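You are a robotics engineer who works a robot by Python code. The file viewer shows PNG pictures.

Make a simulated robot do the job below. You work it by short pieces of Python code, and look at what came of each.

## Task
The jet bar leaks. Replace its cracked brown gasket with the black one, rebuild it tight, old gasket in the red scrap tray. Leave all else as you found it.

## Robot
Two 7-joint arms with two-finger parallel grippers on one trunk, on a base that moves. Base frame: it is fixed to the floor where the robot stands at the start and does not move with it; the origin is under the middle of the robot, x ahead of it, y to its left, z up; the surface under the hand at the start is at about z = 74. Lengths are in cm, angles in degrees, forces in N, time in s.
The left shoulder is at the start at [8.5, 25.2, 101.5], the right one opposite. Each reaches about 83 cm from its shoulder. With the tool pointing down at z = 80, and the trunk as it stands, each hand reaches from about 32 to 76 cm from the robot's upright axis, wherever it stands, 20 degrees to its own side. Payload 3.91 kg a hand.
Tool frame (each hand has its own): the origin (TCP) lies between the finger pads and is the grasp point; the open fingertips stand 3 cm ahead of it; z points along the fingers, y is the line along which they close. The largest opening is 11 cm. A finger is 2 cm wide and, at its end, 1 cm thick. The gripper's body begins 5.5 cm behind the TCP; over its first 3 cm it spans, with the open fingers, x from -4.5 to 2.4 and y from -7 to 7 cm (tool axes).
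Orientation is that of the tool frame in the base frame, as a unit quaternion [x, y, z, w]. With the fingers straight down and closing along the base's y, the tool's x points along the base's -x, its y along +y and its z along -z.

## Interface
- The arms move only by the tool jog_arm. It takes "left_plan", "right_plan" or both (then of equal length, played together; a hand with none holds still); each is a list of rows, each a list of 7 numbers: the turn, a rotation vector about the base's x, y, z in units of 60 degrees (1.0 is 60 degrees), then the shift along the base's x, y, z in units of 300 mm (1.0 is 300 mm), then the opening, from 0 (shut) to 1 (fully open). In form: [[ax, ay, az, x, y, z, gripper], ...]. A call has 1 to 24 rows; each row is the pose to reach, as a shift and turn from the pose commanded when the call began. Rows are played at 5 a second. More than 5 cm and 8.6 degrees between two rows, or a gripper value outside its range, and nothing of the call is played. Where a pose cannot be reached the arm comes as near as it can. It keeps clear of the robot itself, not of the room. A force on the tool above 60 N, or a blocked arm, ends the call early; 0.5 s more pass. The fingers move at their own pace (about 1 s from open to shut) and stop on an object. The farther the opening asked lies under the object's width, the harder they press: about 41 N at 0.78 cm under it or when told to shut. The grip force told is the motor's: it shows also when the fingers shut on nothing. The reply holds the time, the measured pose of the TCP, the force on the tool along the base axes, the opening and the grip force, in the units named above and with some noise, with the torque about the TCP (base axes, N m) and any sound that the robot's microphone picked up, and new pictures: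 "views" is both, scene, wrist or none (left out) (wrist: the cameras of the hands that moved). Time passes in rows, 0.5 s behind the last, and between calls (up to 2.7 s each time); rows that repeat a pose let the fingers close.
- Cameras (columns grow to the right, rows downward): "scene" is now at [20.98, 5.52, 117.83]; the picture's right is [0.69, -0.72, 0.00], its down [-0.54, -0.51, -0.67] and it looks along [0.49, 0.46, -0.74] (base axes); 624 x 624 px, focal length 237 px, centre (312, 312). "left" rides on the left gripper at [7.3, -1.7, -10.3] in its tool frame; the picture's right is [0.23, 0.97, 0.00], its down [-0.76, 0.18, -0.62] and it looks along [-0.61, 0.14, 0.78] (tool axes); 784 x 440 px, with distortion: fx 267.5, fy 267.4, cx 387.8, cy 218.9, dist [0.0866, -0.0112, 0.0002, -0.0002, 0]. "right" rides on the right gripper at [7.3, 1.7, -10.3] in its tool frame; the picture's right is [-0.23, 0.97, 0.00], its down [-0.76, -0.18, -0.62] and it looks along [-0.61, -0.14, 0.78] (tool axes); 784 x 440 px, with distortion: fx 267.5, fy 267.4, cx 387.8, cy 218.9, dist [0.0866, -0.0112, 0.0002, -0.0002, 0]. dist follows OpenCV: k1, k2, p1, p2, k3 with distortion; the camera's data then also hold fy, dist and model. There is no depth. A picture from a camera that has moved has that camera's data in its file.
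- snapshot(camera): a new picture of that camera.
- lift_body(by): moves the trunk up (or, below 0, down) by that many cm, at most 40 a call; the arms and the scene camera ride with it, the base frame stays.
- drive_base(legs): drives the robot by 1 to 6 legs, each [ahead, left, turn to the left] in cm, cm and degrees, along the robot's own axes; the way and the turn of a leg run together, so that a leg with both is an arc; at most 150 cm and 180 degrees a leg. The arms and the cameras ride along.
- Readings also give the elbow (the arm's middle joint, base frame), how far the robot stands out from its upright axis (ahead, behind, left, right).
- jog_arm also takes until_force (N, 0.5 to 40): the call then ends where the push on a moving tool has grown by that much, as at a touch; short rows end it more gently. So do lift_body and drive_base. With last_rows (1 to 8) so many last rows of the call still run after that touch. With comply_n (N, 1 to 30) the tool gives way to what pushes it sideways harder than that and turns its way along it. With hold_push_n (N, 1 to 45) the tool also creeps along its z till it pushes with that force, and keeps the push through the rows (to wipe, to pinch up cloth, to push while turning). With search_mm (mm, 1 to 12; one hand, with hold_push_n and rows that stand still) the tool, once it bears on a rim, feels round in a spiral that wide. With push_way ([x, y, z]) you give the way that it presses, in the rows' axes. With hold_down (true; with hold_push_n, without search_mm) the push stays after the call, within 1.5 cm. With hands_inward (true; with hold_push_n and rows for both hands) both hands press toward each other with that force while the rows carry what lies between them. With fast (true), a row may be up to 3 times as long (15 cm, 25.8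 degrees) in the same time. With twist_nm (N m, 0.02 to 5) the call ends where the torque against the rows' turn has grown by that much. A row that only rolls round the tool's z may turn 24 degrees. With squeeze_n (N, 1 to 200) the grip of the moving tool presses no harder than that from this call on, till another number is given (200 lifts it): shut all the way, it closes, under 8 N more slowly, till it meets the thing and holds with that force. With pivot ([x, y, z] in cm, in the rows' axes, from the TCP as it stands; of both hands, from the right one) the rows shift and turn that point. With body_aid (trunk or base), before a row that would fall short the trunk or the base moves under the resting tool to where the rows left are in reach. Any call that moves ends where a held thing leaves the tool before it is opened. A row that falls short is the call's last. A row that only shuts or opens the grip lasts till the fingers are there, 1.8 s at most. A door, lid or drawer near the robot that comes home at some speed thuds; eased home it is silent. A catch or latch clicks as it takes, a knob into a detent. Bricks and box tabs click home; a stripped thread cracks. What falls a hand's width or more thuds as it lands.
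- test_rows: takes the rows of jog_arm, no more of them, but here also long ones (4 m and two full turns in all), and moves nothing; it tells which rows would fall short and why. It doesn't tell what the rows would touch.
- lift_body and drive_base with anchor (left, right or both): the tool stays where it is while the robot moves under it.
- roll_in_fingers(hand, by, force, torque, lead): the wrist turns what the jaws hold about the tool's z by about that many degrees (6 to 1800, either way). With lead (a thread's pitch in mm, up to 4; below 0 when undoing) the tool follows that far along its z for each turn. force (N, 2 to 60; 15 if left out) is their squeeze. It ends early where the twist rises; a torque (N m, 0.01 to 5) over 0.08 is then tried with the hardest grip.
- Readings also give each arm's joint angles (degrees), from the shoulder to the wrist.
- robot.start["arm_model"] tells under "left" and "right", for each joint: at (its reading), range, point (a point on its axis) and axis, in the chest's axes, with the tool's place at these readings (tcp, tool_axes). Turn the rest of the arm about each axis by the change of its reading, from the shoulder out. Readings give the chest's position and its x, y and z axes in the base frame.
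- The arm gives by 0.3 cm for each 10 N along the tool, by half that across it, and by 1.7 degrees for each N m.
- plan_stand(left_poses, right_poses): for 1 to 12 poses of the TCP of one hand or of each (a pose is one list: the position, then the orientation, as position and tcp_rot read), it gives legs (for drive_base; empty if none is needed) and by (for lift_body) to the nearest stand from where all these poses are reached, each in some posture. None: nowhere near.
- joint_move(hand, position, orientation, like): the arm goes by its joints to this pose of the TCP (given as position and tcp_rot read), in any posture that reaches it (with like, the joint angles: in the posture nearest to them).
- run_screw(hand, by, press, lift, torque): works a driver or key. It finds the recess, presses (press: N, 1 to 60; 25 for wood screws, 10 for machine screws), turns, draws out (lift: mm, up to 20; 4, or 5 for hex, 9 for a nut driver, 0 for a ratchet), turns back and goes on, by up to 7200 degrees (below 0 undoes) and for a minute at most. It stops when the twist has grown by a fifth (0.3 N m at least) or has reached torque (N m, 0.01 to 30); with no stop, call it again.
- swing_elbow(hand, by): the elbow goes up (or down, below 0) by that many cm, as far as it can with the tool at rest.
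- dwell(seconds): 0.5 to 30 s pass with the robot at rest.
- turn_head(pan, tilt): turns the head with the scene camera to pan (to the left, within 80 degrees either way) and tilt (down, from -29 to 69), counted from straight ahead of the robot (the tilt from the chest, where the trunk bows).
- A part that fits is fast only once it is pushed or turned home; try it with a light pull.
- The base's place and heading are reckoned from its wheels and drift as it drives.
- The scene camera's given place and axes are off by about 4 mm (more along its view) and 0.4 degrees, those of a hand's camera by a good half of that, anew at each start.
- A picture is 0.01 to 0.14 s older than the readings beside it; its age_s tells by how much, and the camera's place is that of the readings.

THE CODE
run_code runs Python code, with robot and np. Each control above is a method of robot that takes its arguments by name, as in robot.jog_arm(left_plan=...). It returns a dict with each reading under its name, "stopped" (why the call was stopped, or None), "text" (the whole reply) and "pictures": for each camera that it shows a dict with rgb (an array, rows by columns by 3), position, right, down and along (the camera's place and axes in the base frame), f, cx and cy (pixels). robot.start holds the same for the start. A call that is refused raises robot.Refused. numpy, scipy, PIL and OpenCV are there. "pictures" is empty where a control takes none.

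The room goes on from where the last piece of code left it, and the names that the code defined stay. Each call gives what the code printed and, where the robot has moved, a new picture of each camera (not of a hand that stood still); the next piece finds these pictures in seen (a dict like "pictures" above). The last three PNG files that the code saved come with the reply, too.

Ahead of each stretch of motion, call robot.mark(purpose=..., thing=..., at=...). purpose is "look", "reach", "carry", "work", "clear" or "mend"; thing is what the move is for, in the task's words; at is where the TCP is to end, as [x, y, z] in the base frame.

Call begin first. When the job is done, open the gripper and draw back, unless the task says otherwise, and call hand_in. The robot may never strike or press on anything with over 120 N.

Request:
begin()

```text
The code runs in /workdir/runs/start0.
clock: 0.0
left_position: [37.12, 47.83, 102.77]
left_tcp_rot: [-0.001, 1.0, 0.0, 0.0]
left_contact_force: [-0.6, -0.5, 0.5]
left_torque: [0.01, 0.02, -0.01]
left_finger_gap: 11.01
left_grip_force: 0.1
left_joint angles: [49.8, 113.7, 3.5, 110.0, 118.5, -99.1, 20.0]
left_elbow: [7.74, 55.3, 115.09]
right_position: [52.15, 0.94, 102.72]
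right_tcp_rot: [0.0, 1.0, 0.0, 0.0]
right_contact_force: [0.2, 0.6, 0.0]
right_torque: [0.01, -0.02, 0.01]
right_finger_gap: 11.01
right_grip_force: 0.0
right_joint angles: [136.6, 4.6, -69.8, 74.1, -84.0, 113.3, -107.2]
right_elbow: [41.02, -24.91, 109.4]
trunk travel left (down, up): [-27.5, 23.9]
robot x, y, heading: [-0.12, 0.04, 0.1]
stands out: [56.7, 31.9, 63.1, 32.4]
chest position: [6.88, 0.01, 102.76]
chest axes: [[0.82, 0.0, -0.5723], [0.0, 1.0, 0.0], [0.5723, 0.0, 0.82]]
head pan, tilt: [43.6, 47.7]
at 0 s; pictures: scene, right, left
```

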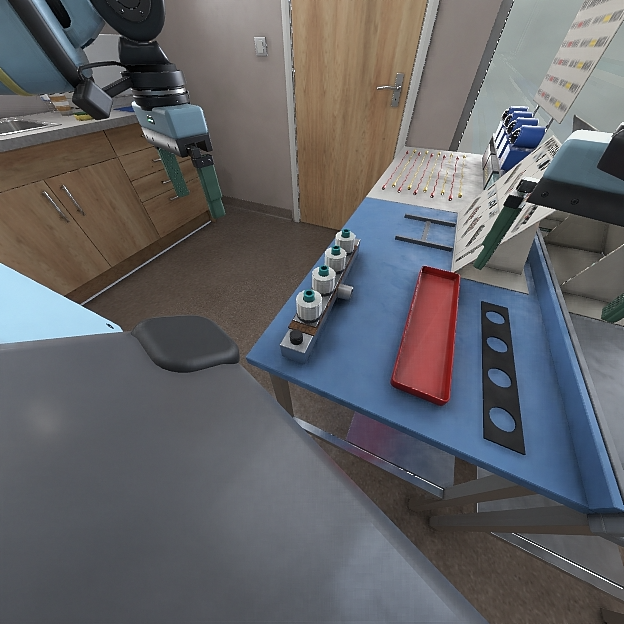

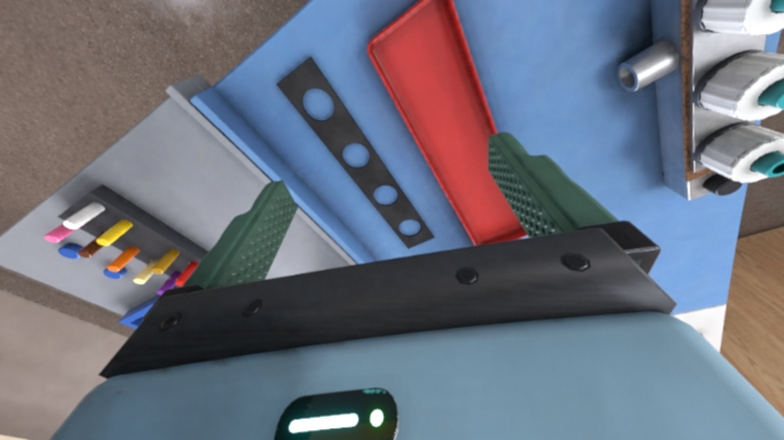

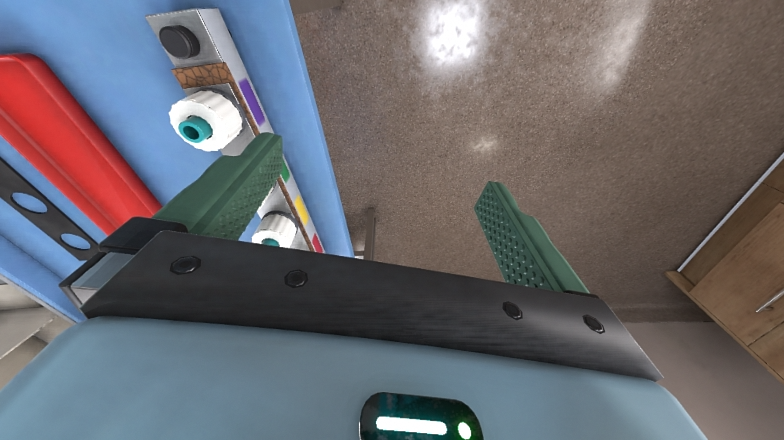

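```python
from PIL import Image
import cv2, json
print(robot.start.keys())
P=robot.start['pictures']
for k,v in P.items():
    print(k,{a:(b if a!='rgb' else b.shape) for a,b in v.items()})
def crop(rgb,box,s,name):
    im=Image.fromarray(rgb).crop(box); im=im.resize((int(im.width*s),int(im.height*s)),Image.BICUBIC); im.save(name)
crop(P['scene']['rgb'],(260,200,400,380),6,'a.png')
crop(P['scene']['rgb'],(370,120,580,320),5,'b.png')
print(robot.start['arm_model'])
print([m for m in dir(robot) if not m.startswith('_')])
```

```text
dict_keys(['stopped', 'text', 'clock', 'left_position', 'left_tcp_rot', 'left_contact_force', 'left_torque', 'left_finger_gap', 'left_grip_force', 'left_joint angles', 'left_elbow', 'right_position', 'right_tcp_rot', 'right_contact_force', 'right_torque', 'right_finger_gap', 'right_grip_force', 'right_joint angles', 'right_elbow', 'trunk travel left (down, up)', 'robot x, y, heading', 'stands out', 'chest position', 'chest axes', 'head pan, tilt', 'pictures', 'arm_model'])
scene {'position': array([ 20.98,   5.52, 117.83]), 'right': array([ 0.6899, -0.7239,  0.    ]), 'down': array([-0.5351, -0.5099, -0.6735]), 'along': array([ 0.4876,  0.4647, -0.7392]), 'f': 236.9, 'cx': 312.0, 'cy': 312.0, 'age_s': 0.013, 'rgb': (624, 624, 3)}
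right {'position': array([ 44.87,   2.64, 113.01]), 'right': array([2.276e-01, 9.738e-01, 2.000e-04]), 'down': array([ 0.7614, -0.1781,  0.6234]), 'along': array([ 0.6071, -0.1417, -0.782 ]), 'f': 267.5, 'cx': 387.8, 'cy': 218.9, 'fy': 267.4, 'dist': array([ 0.0866, -0.0112,  0.0002, -0.0002,  0.    ]), 'model': 'radial', 'age_s': 0.017, 'rgb': (440, 784, 3)}
left {'position': array([ 29.87,  46.03, 112.94]), 'right': array([-0.226 ,  0.9742, -0.0011]), 'down': array([0.7614, 0.1773, 0.6236]), 'along': array([ 0.6077,  0.1401, -0.7818]), 'f': 267.5, 'cx': 387.8, 'cy': 218.9, 'fy': 267.4, 'dist': array([ 0.0866, -0.0112,  0.0002, -0.0002,  0.    ]), 'model': 'radial', 'age_s': 0.047, 'rgb': (440, 784, 3)}
{'left': {'at': [49.82, 113.73, 3.52, 110.02, 118.53, -99.13, 20.0], 'range': [[-66.0, 170.0], [-23.0, 147.0], [-147.0, 147.0], [2.0, 144.0], [-164.0, 164.0], [-115.0, 115.0], [-172.0, 172.0]], 'point': [[2.0, 18.2, 0.0], [2.0, 25.2, 0.0], [-1.07, 34.34, 2.59], [-6.43, 55.59, 11.04], [-0.09, 54.84, 19.1], [13.9, 47.81, 32.92], [17.05, 47.81, 28.41]], 'axis': [[0.0, -1.0, 0.0], [0.6452, 0.0, 0.764], [0.3075, -0.9154, -0.2597], [0.7377, 0.4017, -0.5426], [-0.67, 0.3366, -0.6617], [-0.2793, -0.9401, -0.1955], [-0.5728, -0.0003, 0.8197]], 'slides': [False, False, False, False, False, False, False], 'tcp': [24.78, 47.81, 17.34], 'tool_axes': [[-0.8197, -0.0012, -0.5728], [-0.0012, 1.0, -0.0005], [0.5728, 0.0003, -0.8197]]}, 'right': {'at': [136.59, 4.59, -69.79, 74.09, -83.96, 113.27, -107.18], 'range': [[-66.0, 170.0], [-23.0, 147.0], [-147.0, 147.0], [2.0, 144.0], [-164.0, 164.0], [-115.0, 115.0], [-172.0, 172.0]], 'point': [[2.0, -18.2, 0.0], [2.0, -25.2, 0.0], [8.84, -26.0, 7.23], [24.2, -25.05, 24.97], [26.3, -17.43, 31.53], [26.22, 0.91, 41.54], [29.37, 0.91, 37.04]], 'axis':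 [[0.0, -1.0, 0.0], [0.7265, 0.0, -0.6872], [0.685, -0.0799, 0.7241], [-0.7007, -0.3443, 0.6249], [-0.004, 0.8777, 0.4792], [-0.7832, 0.2952, -0.5473], [0.5728, 0.0, -0.8197]], 'slides': [False, False, False, False, False, False, False], 'tcp': [37.1, 0.91, 25.97], 'tool_axes': [[-0.8197, -0.0001, -0.5728], [-0.0001, 1.0, -0.0001], [0.5728, 0.0, -0.8197]]}}
['Refused', 'start']
at 0 s; pictures: a.png, b.png
```

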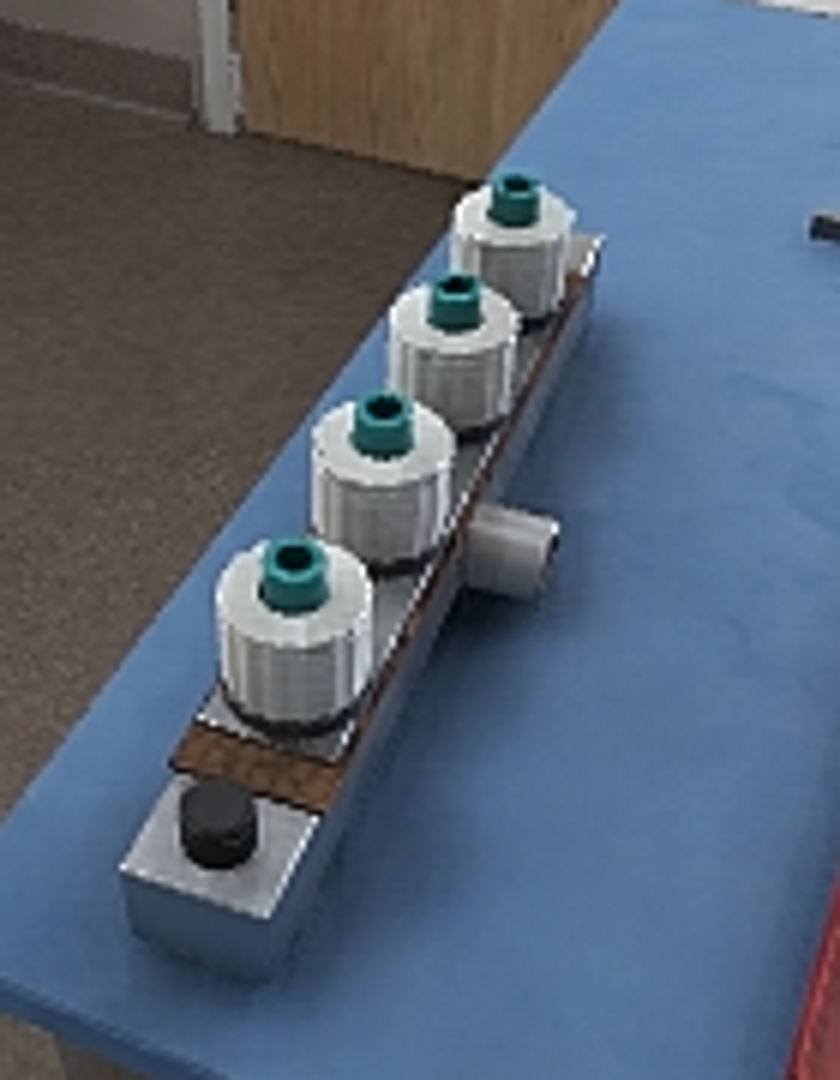

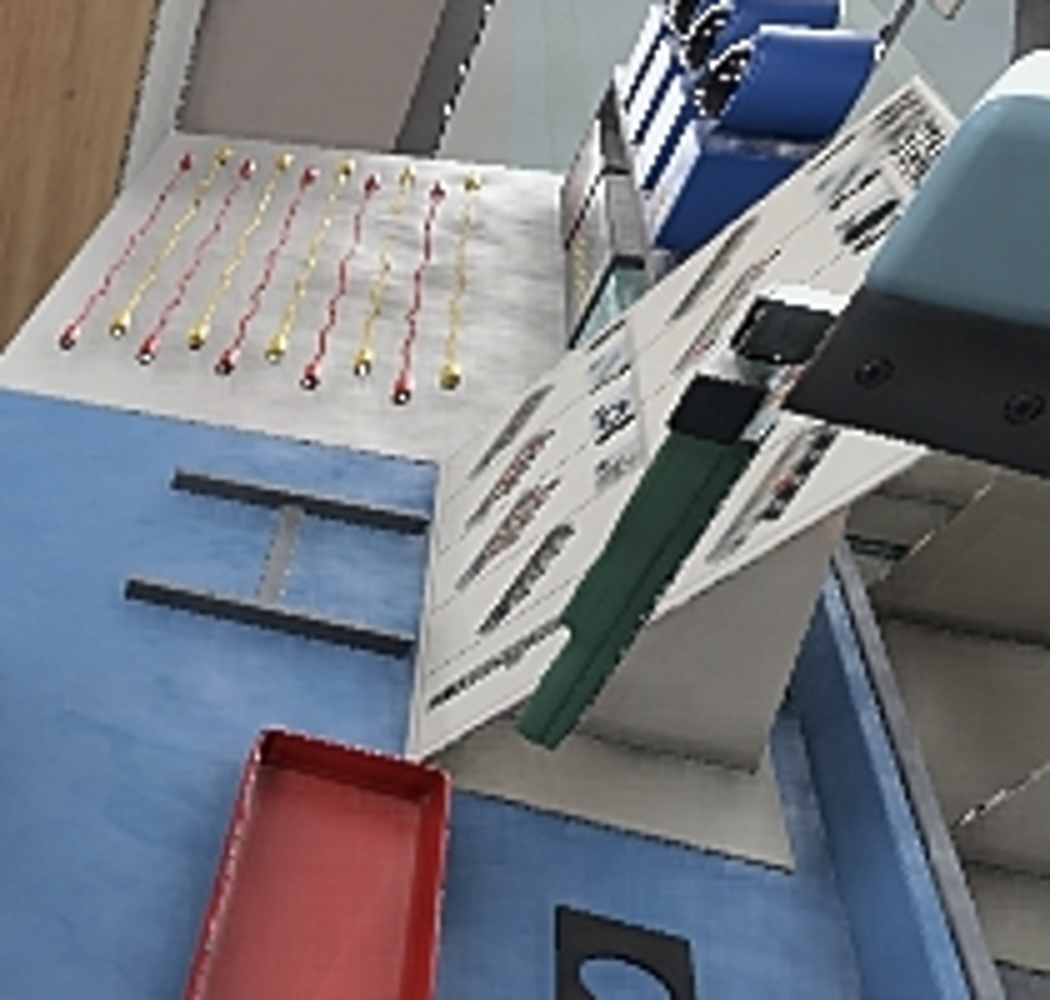

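```python
from scipy.spatial.transform import Rotation as Rot
np.set_printoptions(precision=2,suppress=True,linewidth=150)
def ray(c,u,v):
    if 'dist' in c:
        K=np.array([[c['f'],0,c['cx']],[0,c['fy'],c['cy']],[0,0,1.]])
        p=cv2.undistortPointsIter(np.array([[[u,v]]],float),K,np.array(c['dist'],float),None,None,(3,50,1e-9))[0,0]
    else: p=[(u-c['cx'])/c['f'],(v-c['cy'])/c['f']]
    d=np.array(c['right'])*p[0]+np.array(c['down'])*p[1]+np.array(c['along'])
    return np.array(c['position'],float),d/np.linalg.norm(d)
def onz(c,u,v,z):
    o,d=ray(c,u,v); return o+d*(z-o[2])/d[2]
def proj(c,X):
    X=np.atleast_2d(np.array(X,float))-np.array(c['position'])
    x=X@np.array(c['right']);y=X@np.array(c['down']);z=X@np.array(c['along'])
    x=x/z;y=y/z
    if 'dist' in c:
        k1,k2,p1,p2,k3=c['dist'];r2=x*x+y*y;f=1+k1*r2+k2*r2*r2
        x,y=x*f+2*p1*x*y+p2*(r2+2*x*x),y*f+p1*(r2+2*y*y)+2*p2*x*y
    return np.c_[c['f']*x+c['cx'],c.get('fy',c['f'])*y+c['cy']]
def tri(*obs):
    A=np.zeros((3,3));b=np.zeros(3);L=[]
    for c,u,v in obs:
        o,d=ray(c,u,v);M=np.eye(3)-np.outer(d,d);A+=M;b+=M@o;L.append((o,M))
    X=np.linalg.solve(A,b)
    return X,[round(float(np.linalg.norm(M@(X-o))),2) for o,M in L]
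S=P['scene'];L=P['left'];R=P['right']
print('table corner',onz(S,247,358,74),onz(S,366,198,74),onz(S,588,510,74))
print('nozzle1',tri((S,309,292.5),(L,188,131)))
print('plug',tri((S,296.5,335.5),(L,176,42)))
print('bar corner',tri((S,280,344.5),(L,218,9)),tri((S,305,352.5),(L,146,17)))
for n,p in dict(tray=[(391,383),(447,405),(460,273),(421,266)],gasket=[(483,438),(525,454),(507,307),(481,301)],rails=[(395,238),(452,249),(405,216),(455,224)],leaf=[(452,272),(528,293),(457,213)]).items():
    print(n,[onz(S,u,v,74+(2 if n=='tray' else 0)) for u,v in p])
print('gask',tri((S,483,438),(R,311,57)),tri((S,525,454),(R,277,84)),tri((S,481,301),(R,433,237)),tri((S,507,307),(R,409,248)))
crop(P['left']['rgb'],(120,0,360,270),4,'a.png')
crop(P['right']['rgb'],(584,0,784,230),4.5,'b.png')
crop(P['right']['rgb'],(250,0,550,270),3.5,'c.png')
```

```text
table corner [30.77 33.95 74.  ] [116.26  63.07  74.  ] [ 49.39 -21.57  74.  ]
nozzle1 (array([44.71, 29.24, 86.27]), [0.33, 0.33])
plug (array([38.61, 26.81, 80.63]), [0.31, 0.31])
bar corner (array([35.81, 29.5 , 77.44]), [0.73, 0.73]) (array([37.69, 23.68, 78.96]), [0.36, 0.36])
tray [array([45.75,  8.65, 76.  ]), array([48.93, -0.65, 76.  ]), array([88.  , 11.94, 76.  ]), array([83.47, 21.38, 76.  ])]
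gasket [array([48.98, -7.62, 74.  ]), array([ 51.17, -13.34,  74.  ]), array([85.47, -1.76, 74.  ]), array([83.18,  3.78, 74.  ])]
rails [array([95.28, 36.22, 74.  ]), array([102.18,  19.02,  74.  ]), array([112.66,  41.91,  74.  ]), array([119.82,  24.98,  74.  ])]
leaf [array([90.05, 14.14, 74.  ]), array([95.15, -4.36, 74.  ]), array([129.51,  27.99,  74.  ])]
gask (array([48.09, -7.32, 75.41]), [0.12, 0.12]) (array([ 49.76, -12.48,  76.05]), [0.02, 0.02]) (array([78.98,  3.52, 76.89]), [0.38, 0.38]) (array([79.6 , -1.29, 77.98]), [0.19, 0.19])
at 0 s; pictures: a.png, b.png, c.png
```

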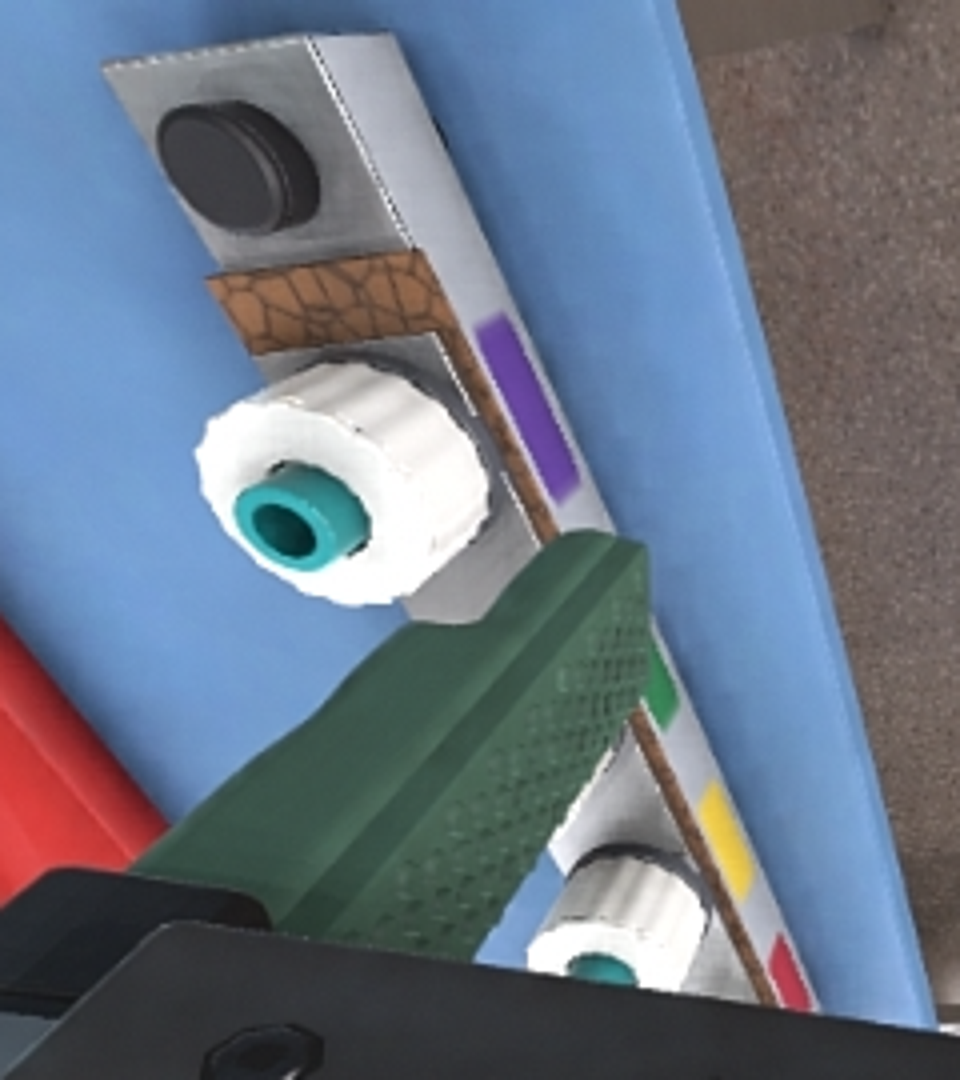

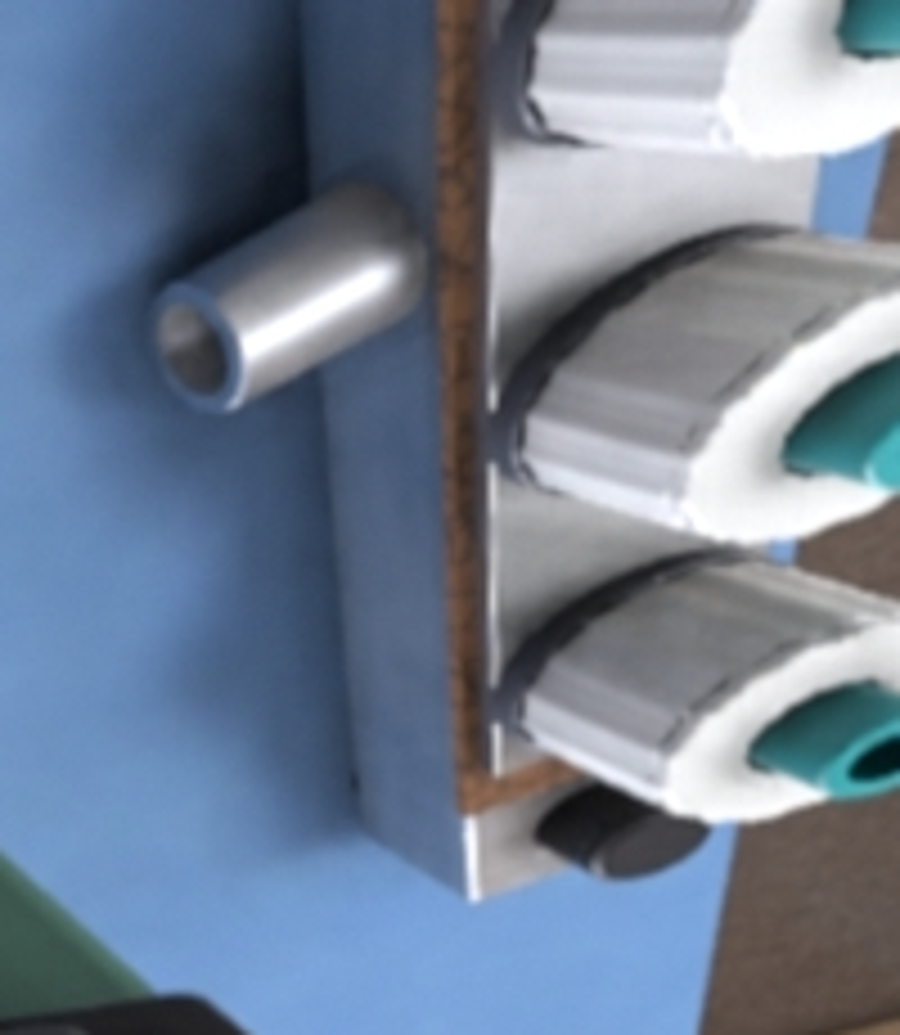

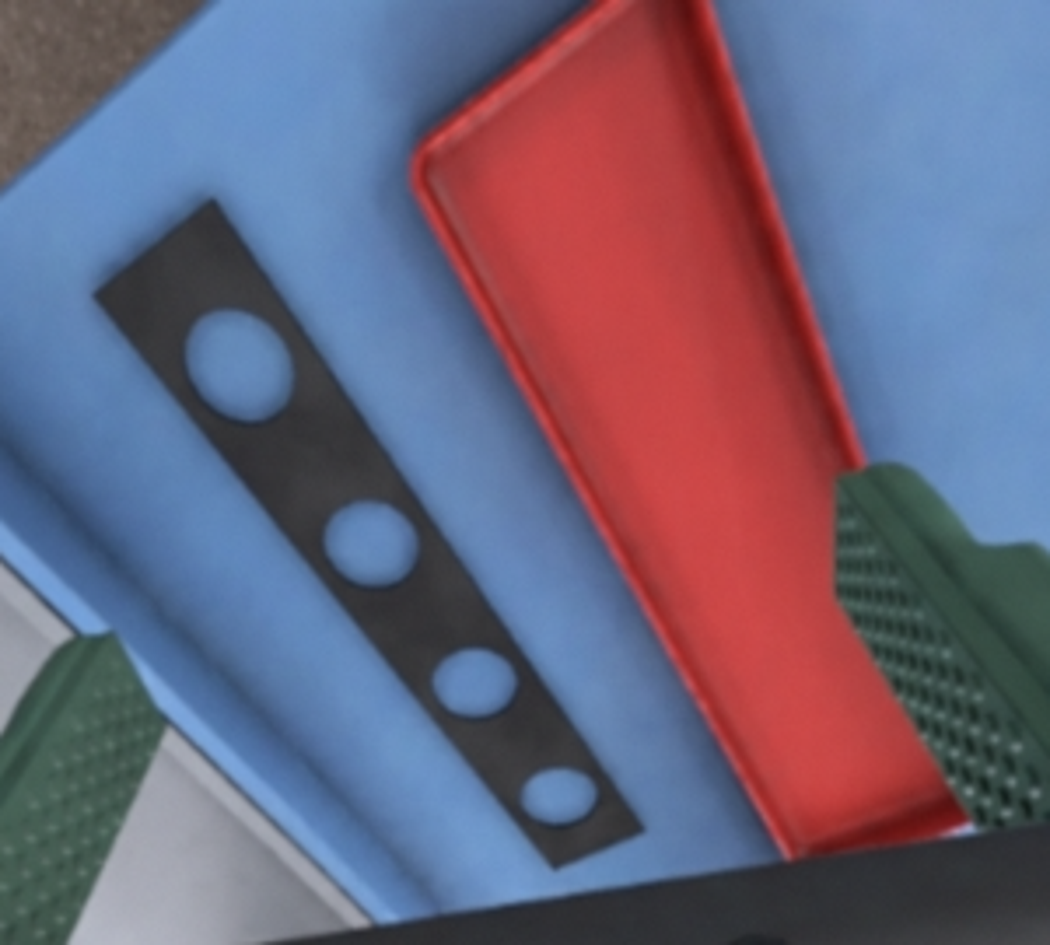

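```python
for u,v in [(80,305),(150,260),(215,222),(250,212),(298,222),(360,232),(295,418),(440,497),(430,530)]:
    print((u,v),onz(S,u,v,0))
# table height from several edges
for z in (74,75,76,77):
    print(z,[onz(S,u,v,z)[:2] for u,v in [(483,438),(525,454),(507,307),(481,301)]],[onz(R,u,v,z)[:2] for u,v in [(311,57),(277,84),(409,248),(433,237)]])
crop(S['rgb'],(0,0,624,624),2,'a.png')
crop(S['rgb'],(440,120,570,300),7,'b.png')
```

```text
(80, 305) [ -7.23 200.24   0.  ]
(150, 260) [ 47.54 219.05   0.  ]
(215, 222) [120.54 238.29   0.  ]
(250, 212) [159.02 230.71   0.  ]
(298, 222) [179.47 176.46   0.  ]
(360, 232) [207.04 118.39   0.  ]
(295, 418) [43.48 38.19  0.  ]
(440, 497) [ 62.19 -24.71  -0.  ]
(430, 530) [ 50.36 -26.14   0.  ]
74 [array([48.98, -7.62]), array([ 51.17, -13.34]), array([85.47, -1.76]), array([83.18,  3.78])] [array([48.21, -7.82]), array([ 50.03, -13.34]), array([83.53, -1.95]), array([81.61,  3.19])]
75 [array([48.34, -7.32]), array([ 50.48, -12.91]), array([84.  , -1.59]), array([81.76,  3.82])] [array([48.12, -7.56]), array([ 49.9 , -12.93]), array([82.54, -1.83]), array([80.67,  3.17])]
76 [array([47.7 , -7.02]), array([ 49.79, -12.48]), array([82.53, -1.43]), array([80.34,  3.86])] [array([48.04, -7.29]), array([ 49.77, -12.52]), array([81.55, -1.71]), array([79.73,  3.16])]
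77 [array([47.06, -6.72]), array([ 49.1 , -12.05]), array([81.06, -1.26]), array([78.92,  3.9 ])] [array([47.95, -7.02]), array([ 49.64, -12.11]), array([80.56, -1.59]), array([78.78,  3.14])]
at 0 s; pictures: a.png, b.png
```

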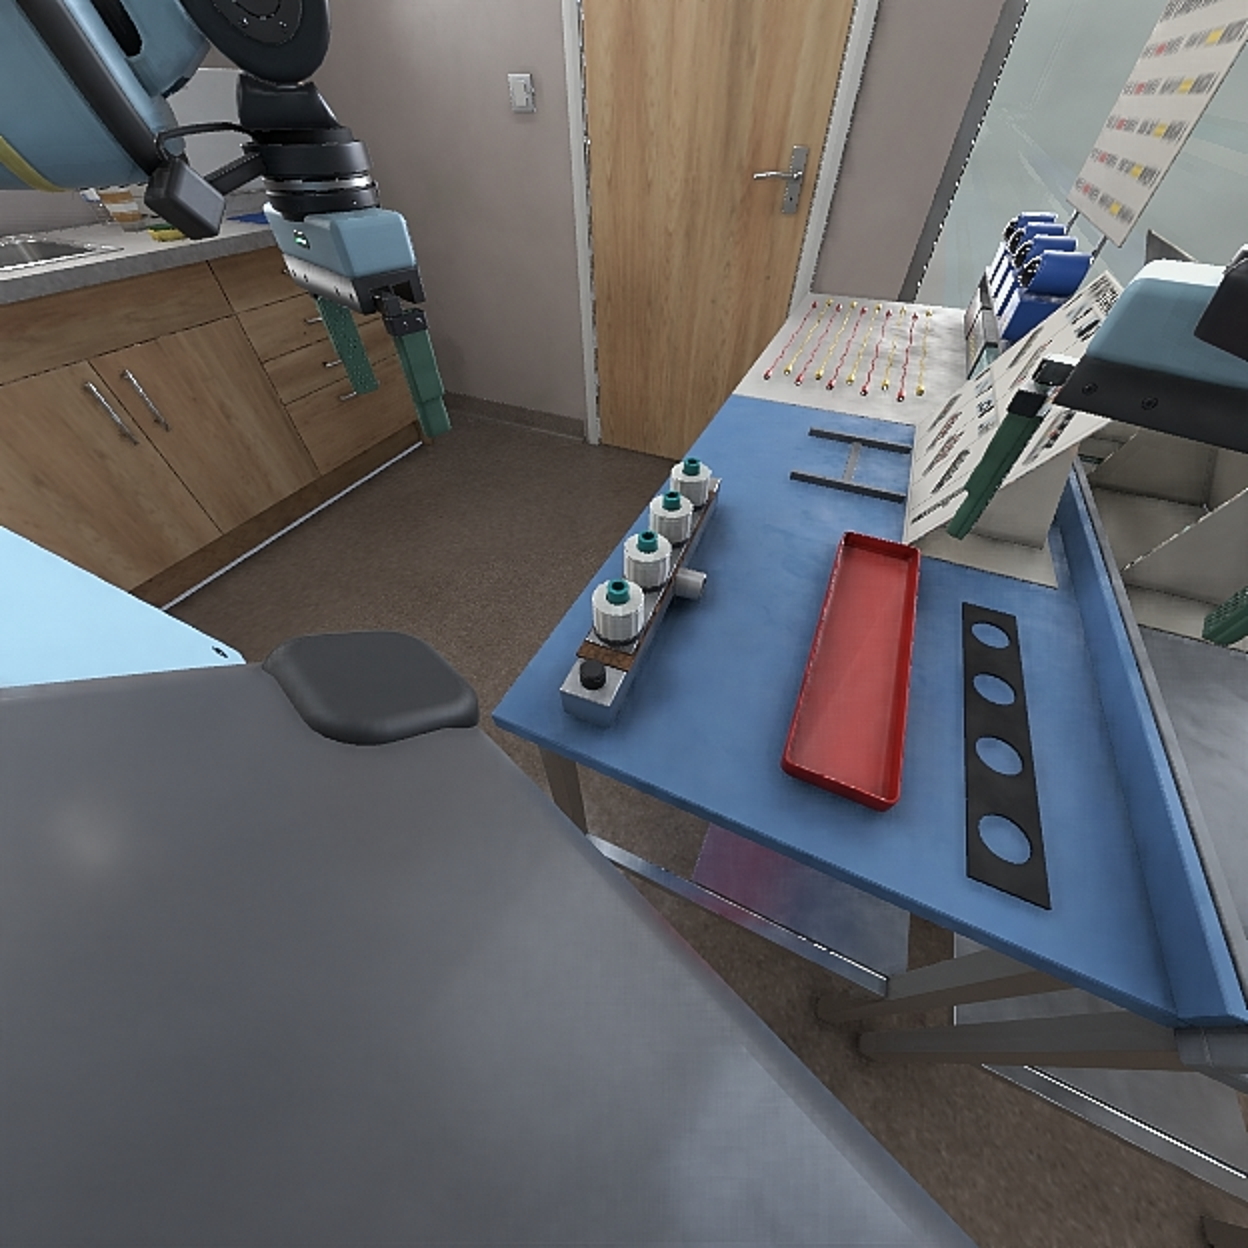

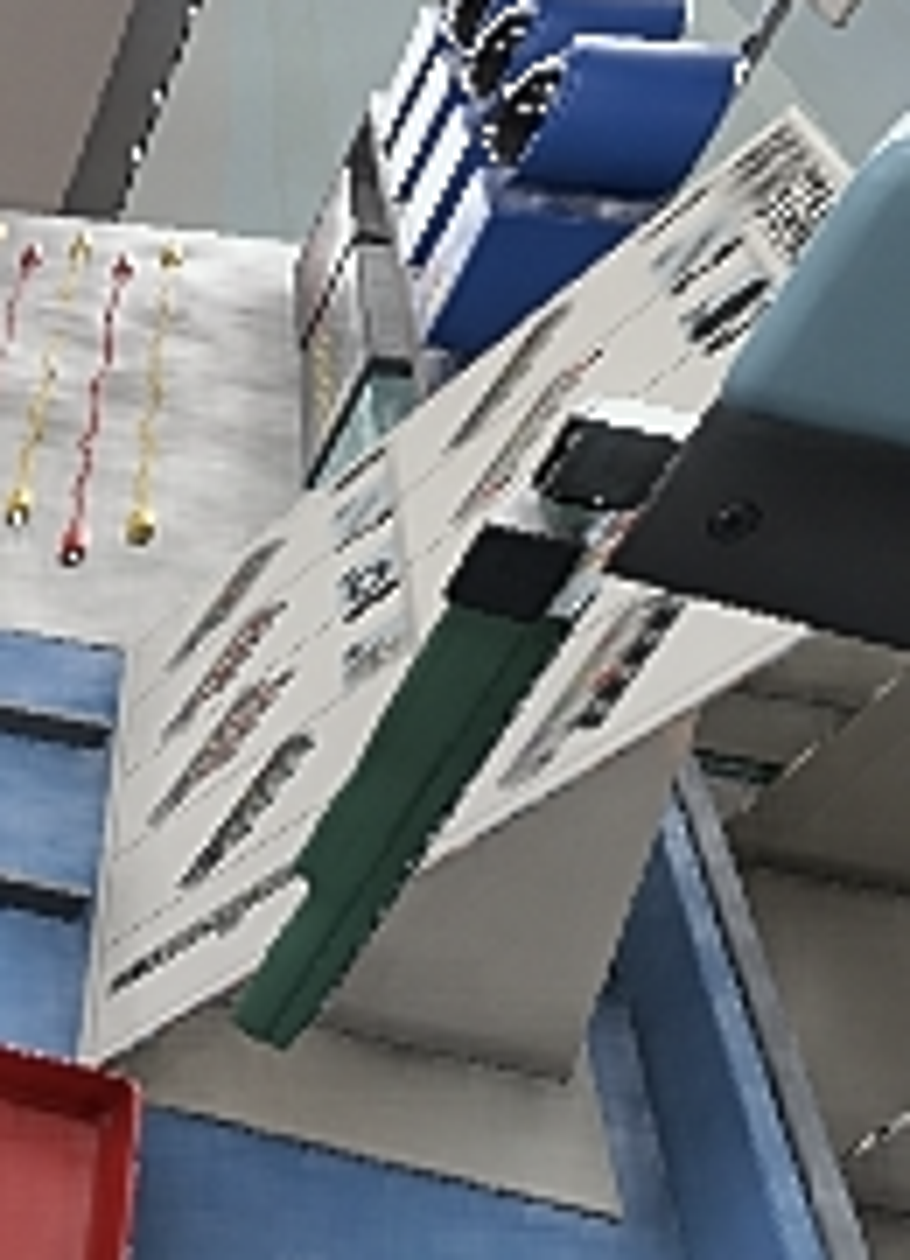

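```python
for u,v in [(340,0),(450,0),(600,0),(700,0),(783,0),(783,160),(680,272),(370,210)]:
    print((u,v),onz(L,u,v,0))
uu=np.array([0.946,0.322,0]);ww=np.array([0.322,-0.946,0]);c0=np.array([30.6,33.3,0])
def T(u,w,z): return c0+u*uu+w*ww+np.array([0,0,z])
def qdown(yaw): return (Rot.from_euler('z',yaw,degrees=True)*Rot.from_quat([0,1,0,0])).as_quat()
def pose(p,yaw): return list(map(float,p))+list(map(float,qdown(yaw)))
r=robot.plan_stand(left_poses=[pose(T(38,8.5,85),-71),pose(T(27,8.5,82),-161),pose(T(70,27,79),-161)],right_poses=[pose(T(14,8.5,85),-71),pose(T(21,47,78),19),pose(T(27,8.5,82),19)])
print(r)
```

```text
(340, 0) [34.56 31.44  0.  ]
(450, 0) [26.74 65.42  0.  ]
(600, 0) [ 17.77 110.89   0.  ]
(700, 0) [ 12.54 139.9    0.  ]
(783, 0) [  8.31 163.25   0.  ]
(783, 160) [ 49.66 219.56   0.  ]
(680, 272) [117.56 241.96   0.  ]
(370, 210) [113.95  55.8    0.  ]
{'stopped': None, 'text': 'legs: None\nby: None', 'legs': None, 'by': None, 'pictures': {}}
at 0 s; pictures: scene
```

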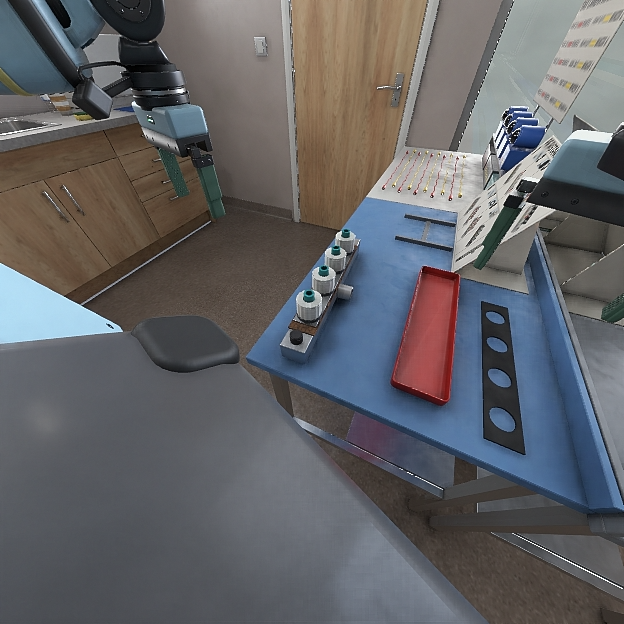

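```python
st=robot.start
def row_to(hand,state,p,q,g):
    p0=np.array(state[hand+'_position']);R0=Rot.from_quat(state[hand+'_tcp_rot'])
    rv=(Rot.from_quat(q)*R0.inv()).as_rotvec(degrees=True)
    return list(rv/60)+list((np.array(p)-p0)/30)+[g]
for hand,p,yaw in [('right',(78,-18,78),90),('right',(78,-18,78),-90),('right',(74,-18,78),90),('right',(42,-26,85),0),('right',(42,-12,82),90),('right',(42,0,85),0),('left',(42,-2,85),0),('left',(42,-12,82),-90),('left',(60,30,79),-90)]:
    r=robot.test_rows(**{hand+'_plan':[row_to(hand,st,p,qdown(yaw),1)]})
    print(hand,p,yaw,r['text'])
```

```text
right (78, -18, 78) 90 right hand would fall short: row 1 (row 1: joint 7 at its end (1 is at the shoulder); short by 22.1 cm and 49.0 degrees; no clear posture reaches the last pose from here; it does with the base 10.0 cm ahead and 0.0 to the left and the trunk moved by -15.0; with body_aid the robot looks for a place from which the rows are in reach)
right (78, -18, 78) -90 right hand would fall short: row 1 (row 1: the arm is stretched; short by 9.8 cm and 21.0 degrees; no clear posture reaches the last pose from here; it does with the base 10.0 cm ahead and 0.0 to the left and the trunk moved by -15.0; with body_aid the robot looks for a place from which the rows are in reach)
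right (74, -18, 78) 90 right hand would fall short: row 1 (row 1: joint 7 at its end (1 is at the shoulder); short by 19.6 cm and 47.0 degrees; the last pose is in reach with the trunk moved by -10.0 cm; with body_aid the robot looks for a place from which the rows are in reach)
right (42, -26, 85) 0 every row is in reach
right (42, -12, 82) 90 right hand would fall short: row 1 (row 1: joint 7 at its end (1 is at the shoulder); short by 3.4 cm and 11.0 degrees; another posture of the arm reaches the last pose; with body_aid the robot looks for a place from which the rows are in reach)
right (42, 0, 85) 0 every row is in reach
left (42, -2, 85) 0 left hand would fall short: row 1 (row 1: joint 2 at its end (1 is at the shoulder); short by 13.0 cm and 0.0 degrees; another posture of the arm reaches the last pose; with body_aid the robot looks for a place from which the rows are in reach)
left (42, -12, 82) -90 left hand would fall short: row 1 (row 1: joint 2 at its end (1 is at the shoulder); short by 23.5 cm and 34.0 degrees; another posture of the arm reaches the last pose; with body_aid the robot looks for a place from which the rows are in reach)
left (60, 30, 79) -90 every row is in reach
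at 0 s; pictures: scene
```

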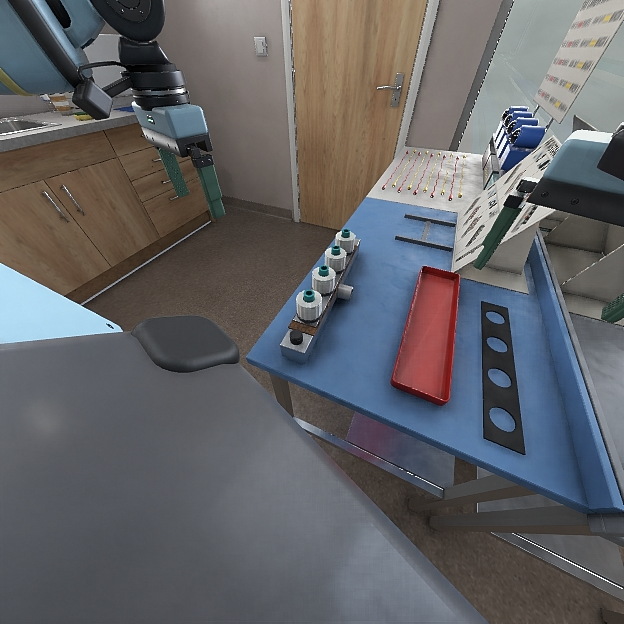

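```python
robot.mark(purpose="reach",thing="jet bar",at=[25,45,103])
r=robot.drive_base(legs=[[-27,66,-30]])
print(r['text'])
last=r
```

```text
clock: 6.0
left_position: [47.42, 91.94, 102.72]
left_tcp_rot: [0.258, 0.966, 0.0, 0.001]
left_contact_force: [0.3, -0.4, 0.3]
left_torque: [0.01, -0.01, 0.0]
left_finger_gap: 11.01
left_grip_force: 0.0
left_joint angles: [49.8, 113.7, 3.5, 110.0, 118.5, -99.1, 20.0]
left_elbow: [26.2, 113.13, 115.39]
right_position: [37.05, 43.82, 102.64]
right_tcp_rot: [0.258, 0.966, 0.0, 0.0]
right_contact_force: [-0.1, -0.4, 0.4]
right_torque: [-0.02, 0.03, 0.03]
right_finger_gap: 11.01
right_grip_force: 0.0
right_joint angles: [136.6, 4.6, -69.8, 74.1, -84.0, 113.3, -107.2]
right_elbow: [14.53, 26.73, 109.51]
trunk travel left (down, up): [-27.5, 23.9]
robot x, y, heading: [-8.58, 69.12, -30.1]
stands out: [56.7, 31.9, 63.2, 32.3]
chest position: [-2.71, 65.64, 102.71]
chest axes: [[0.7099, -0.4106, -0.5722], [0.5003, 0.8658, -0.0006], [0.4957, -0.2859, 0.8201]]
head pan, tilt: [43.6, 47.7]
at 6 s; pictures: scene, right, left
```

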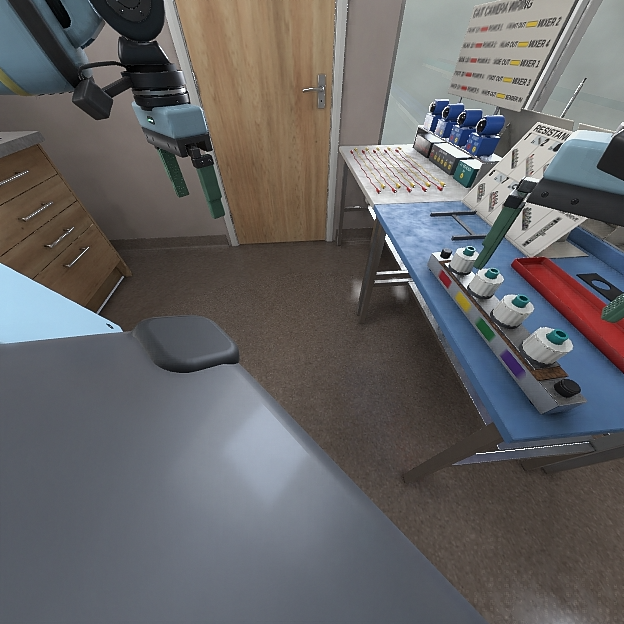

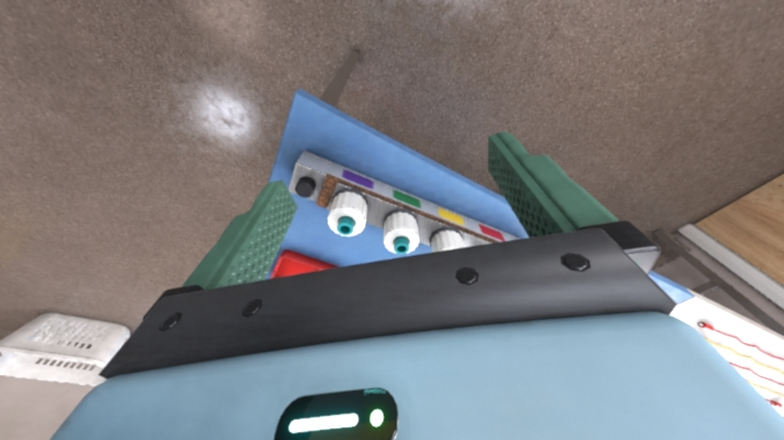

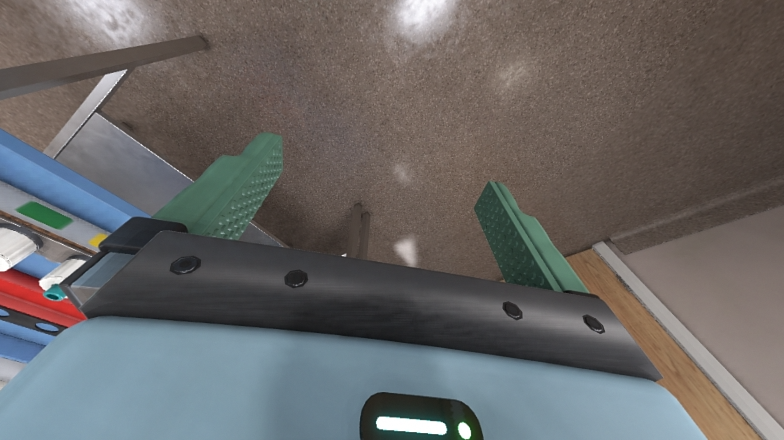

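```python
S2=seen['scene'];R2=seen['right'];L2=seen['left']
crop(S2['rgb'],(450,110,624,280),6,'a.png')
crop(S2['rgb'],(420,230,600,430),6,'b.png')
crop(R2['rgb'],(270,80,530,290),5,'c.png')
def uw(p): return np.array([(p-c0)@uu,(p-c0)@ww,p[2]])
print('leg',uw(onz(S2,405,480,0)),uw(onz(R2,358,50,0)),uw(onz(L2,207,42,0)),uw(onz(S2,361,321,0)),uw(onz(L2,360,205,0)))
print('corner',tri((S2,501,435),(S,247,357),(R2,298,91)))
print('corner2',tri((S2,374,205),(S,366,198)))
print('noz1',tri((S2,562,333.5),(S,309,292.5),(R2,345,228),(L,189,131)))
print('noz2',tri((S2,523,298),(S,324,268),(R2,401,247)))
print('noz3',tri((S2,493,271),(S,336,247.5)))
print('noz4',tri((S2,469.5,249),(S,346,231)))
```

```text
leg [3.35 4.88 0.  ] [3.6 2.9 0. ] [3.62 3.25 0.  ] [88.46  6.43  0.  ] [86.03  4.51  0.  ]
corner (array([30.92, 34.29, 73.94]), [0.64, 0.09, 0.62])
corner2 (array([113.94,  61.65,  75.21]), [0.13, 0.13])
noz1 (array([44.64, 29.25, 86.5 ]), [0.38, 0.29, 0.18, 0.46])
noz2 (array([52.57, 32.24, 86.48]), [0.28, 0.14, 0.39])
noz3 (array([60.67, 35.45, 86.46]), [0.0, 0.0])
noz4 (array([68.56, 38.6 , 86.39]), [0.02, 0.02])
at 6 s; pictures: a.png, b.png, c.png
```

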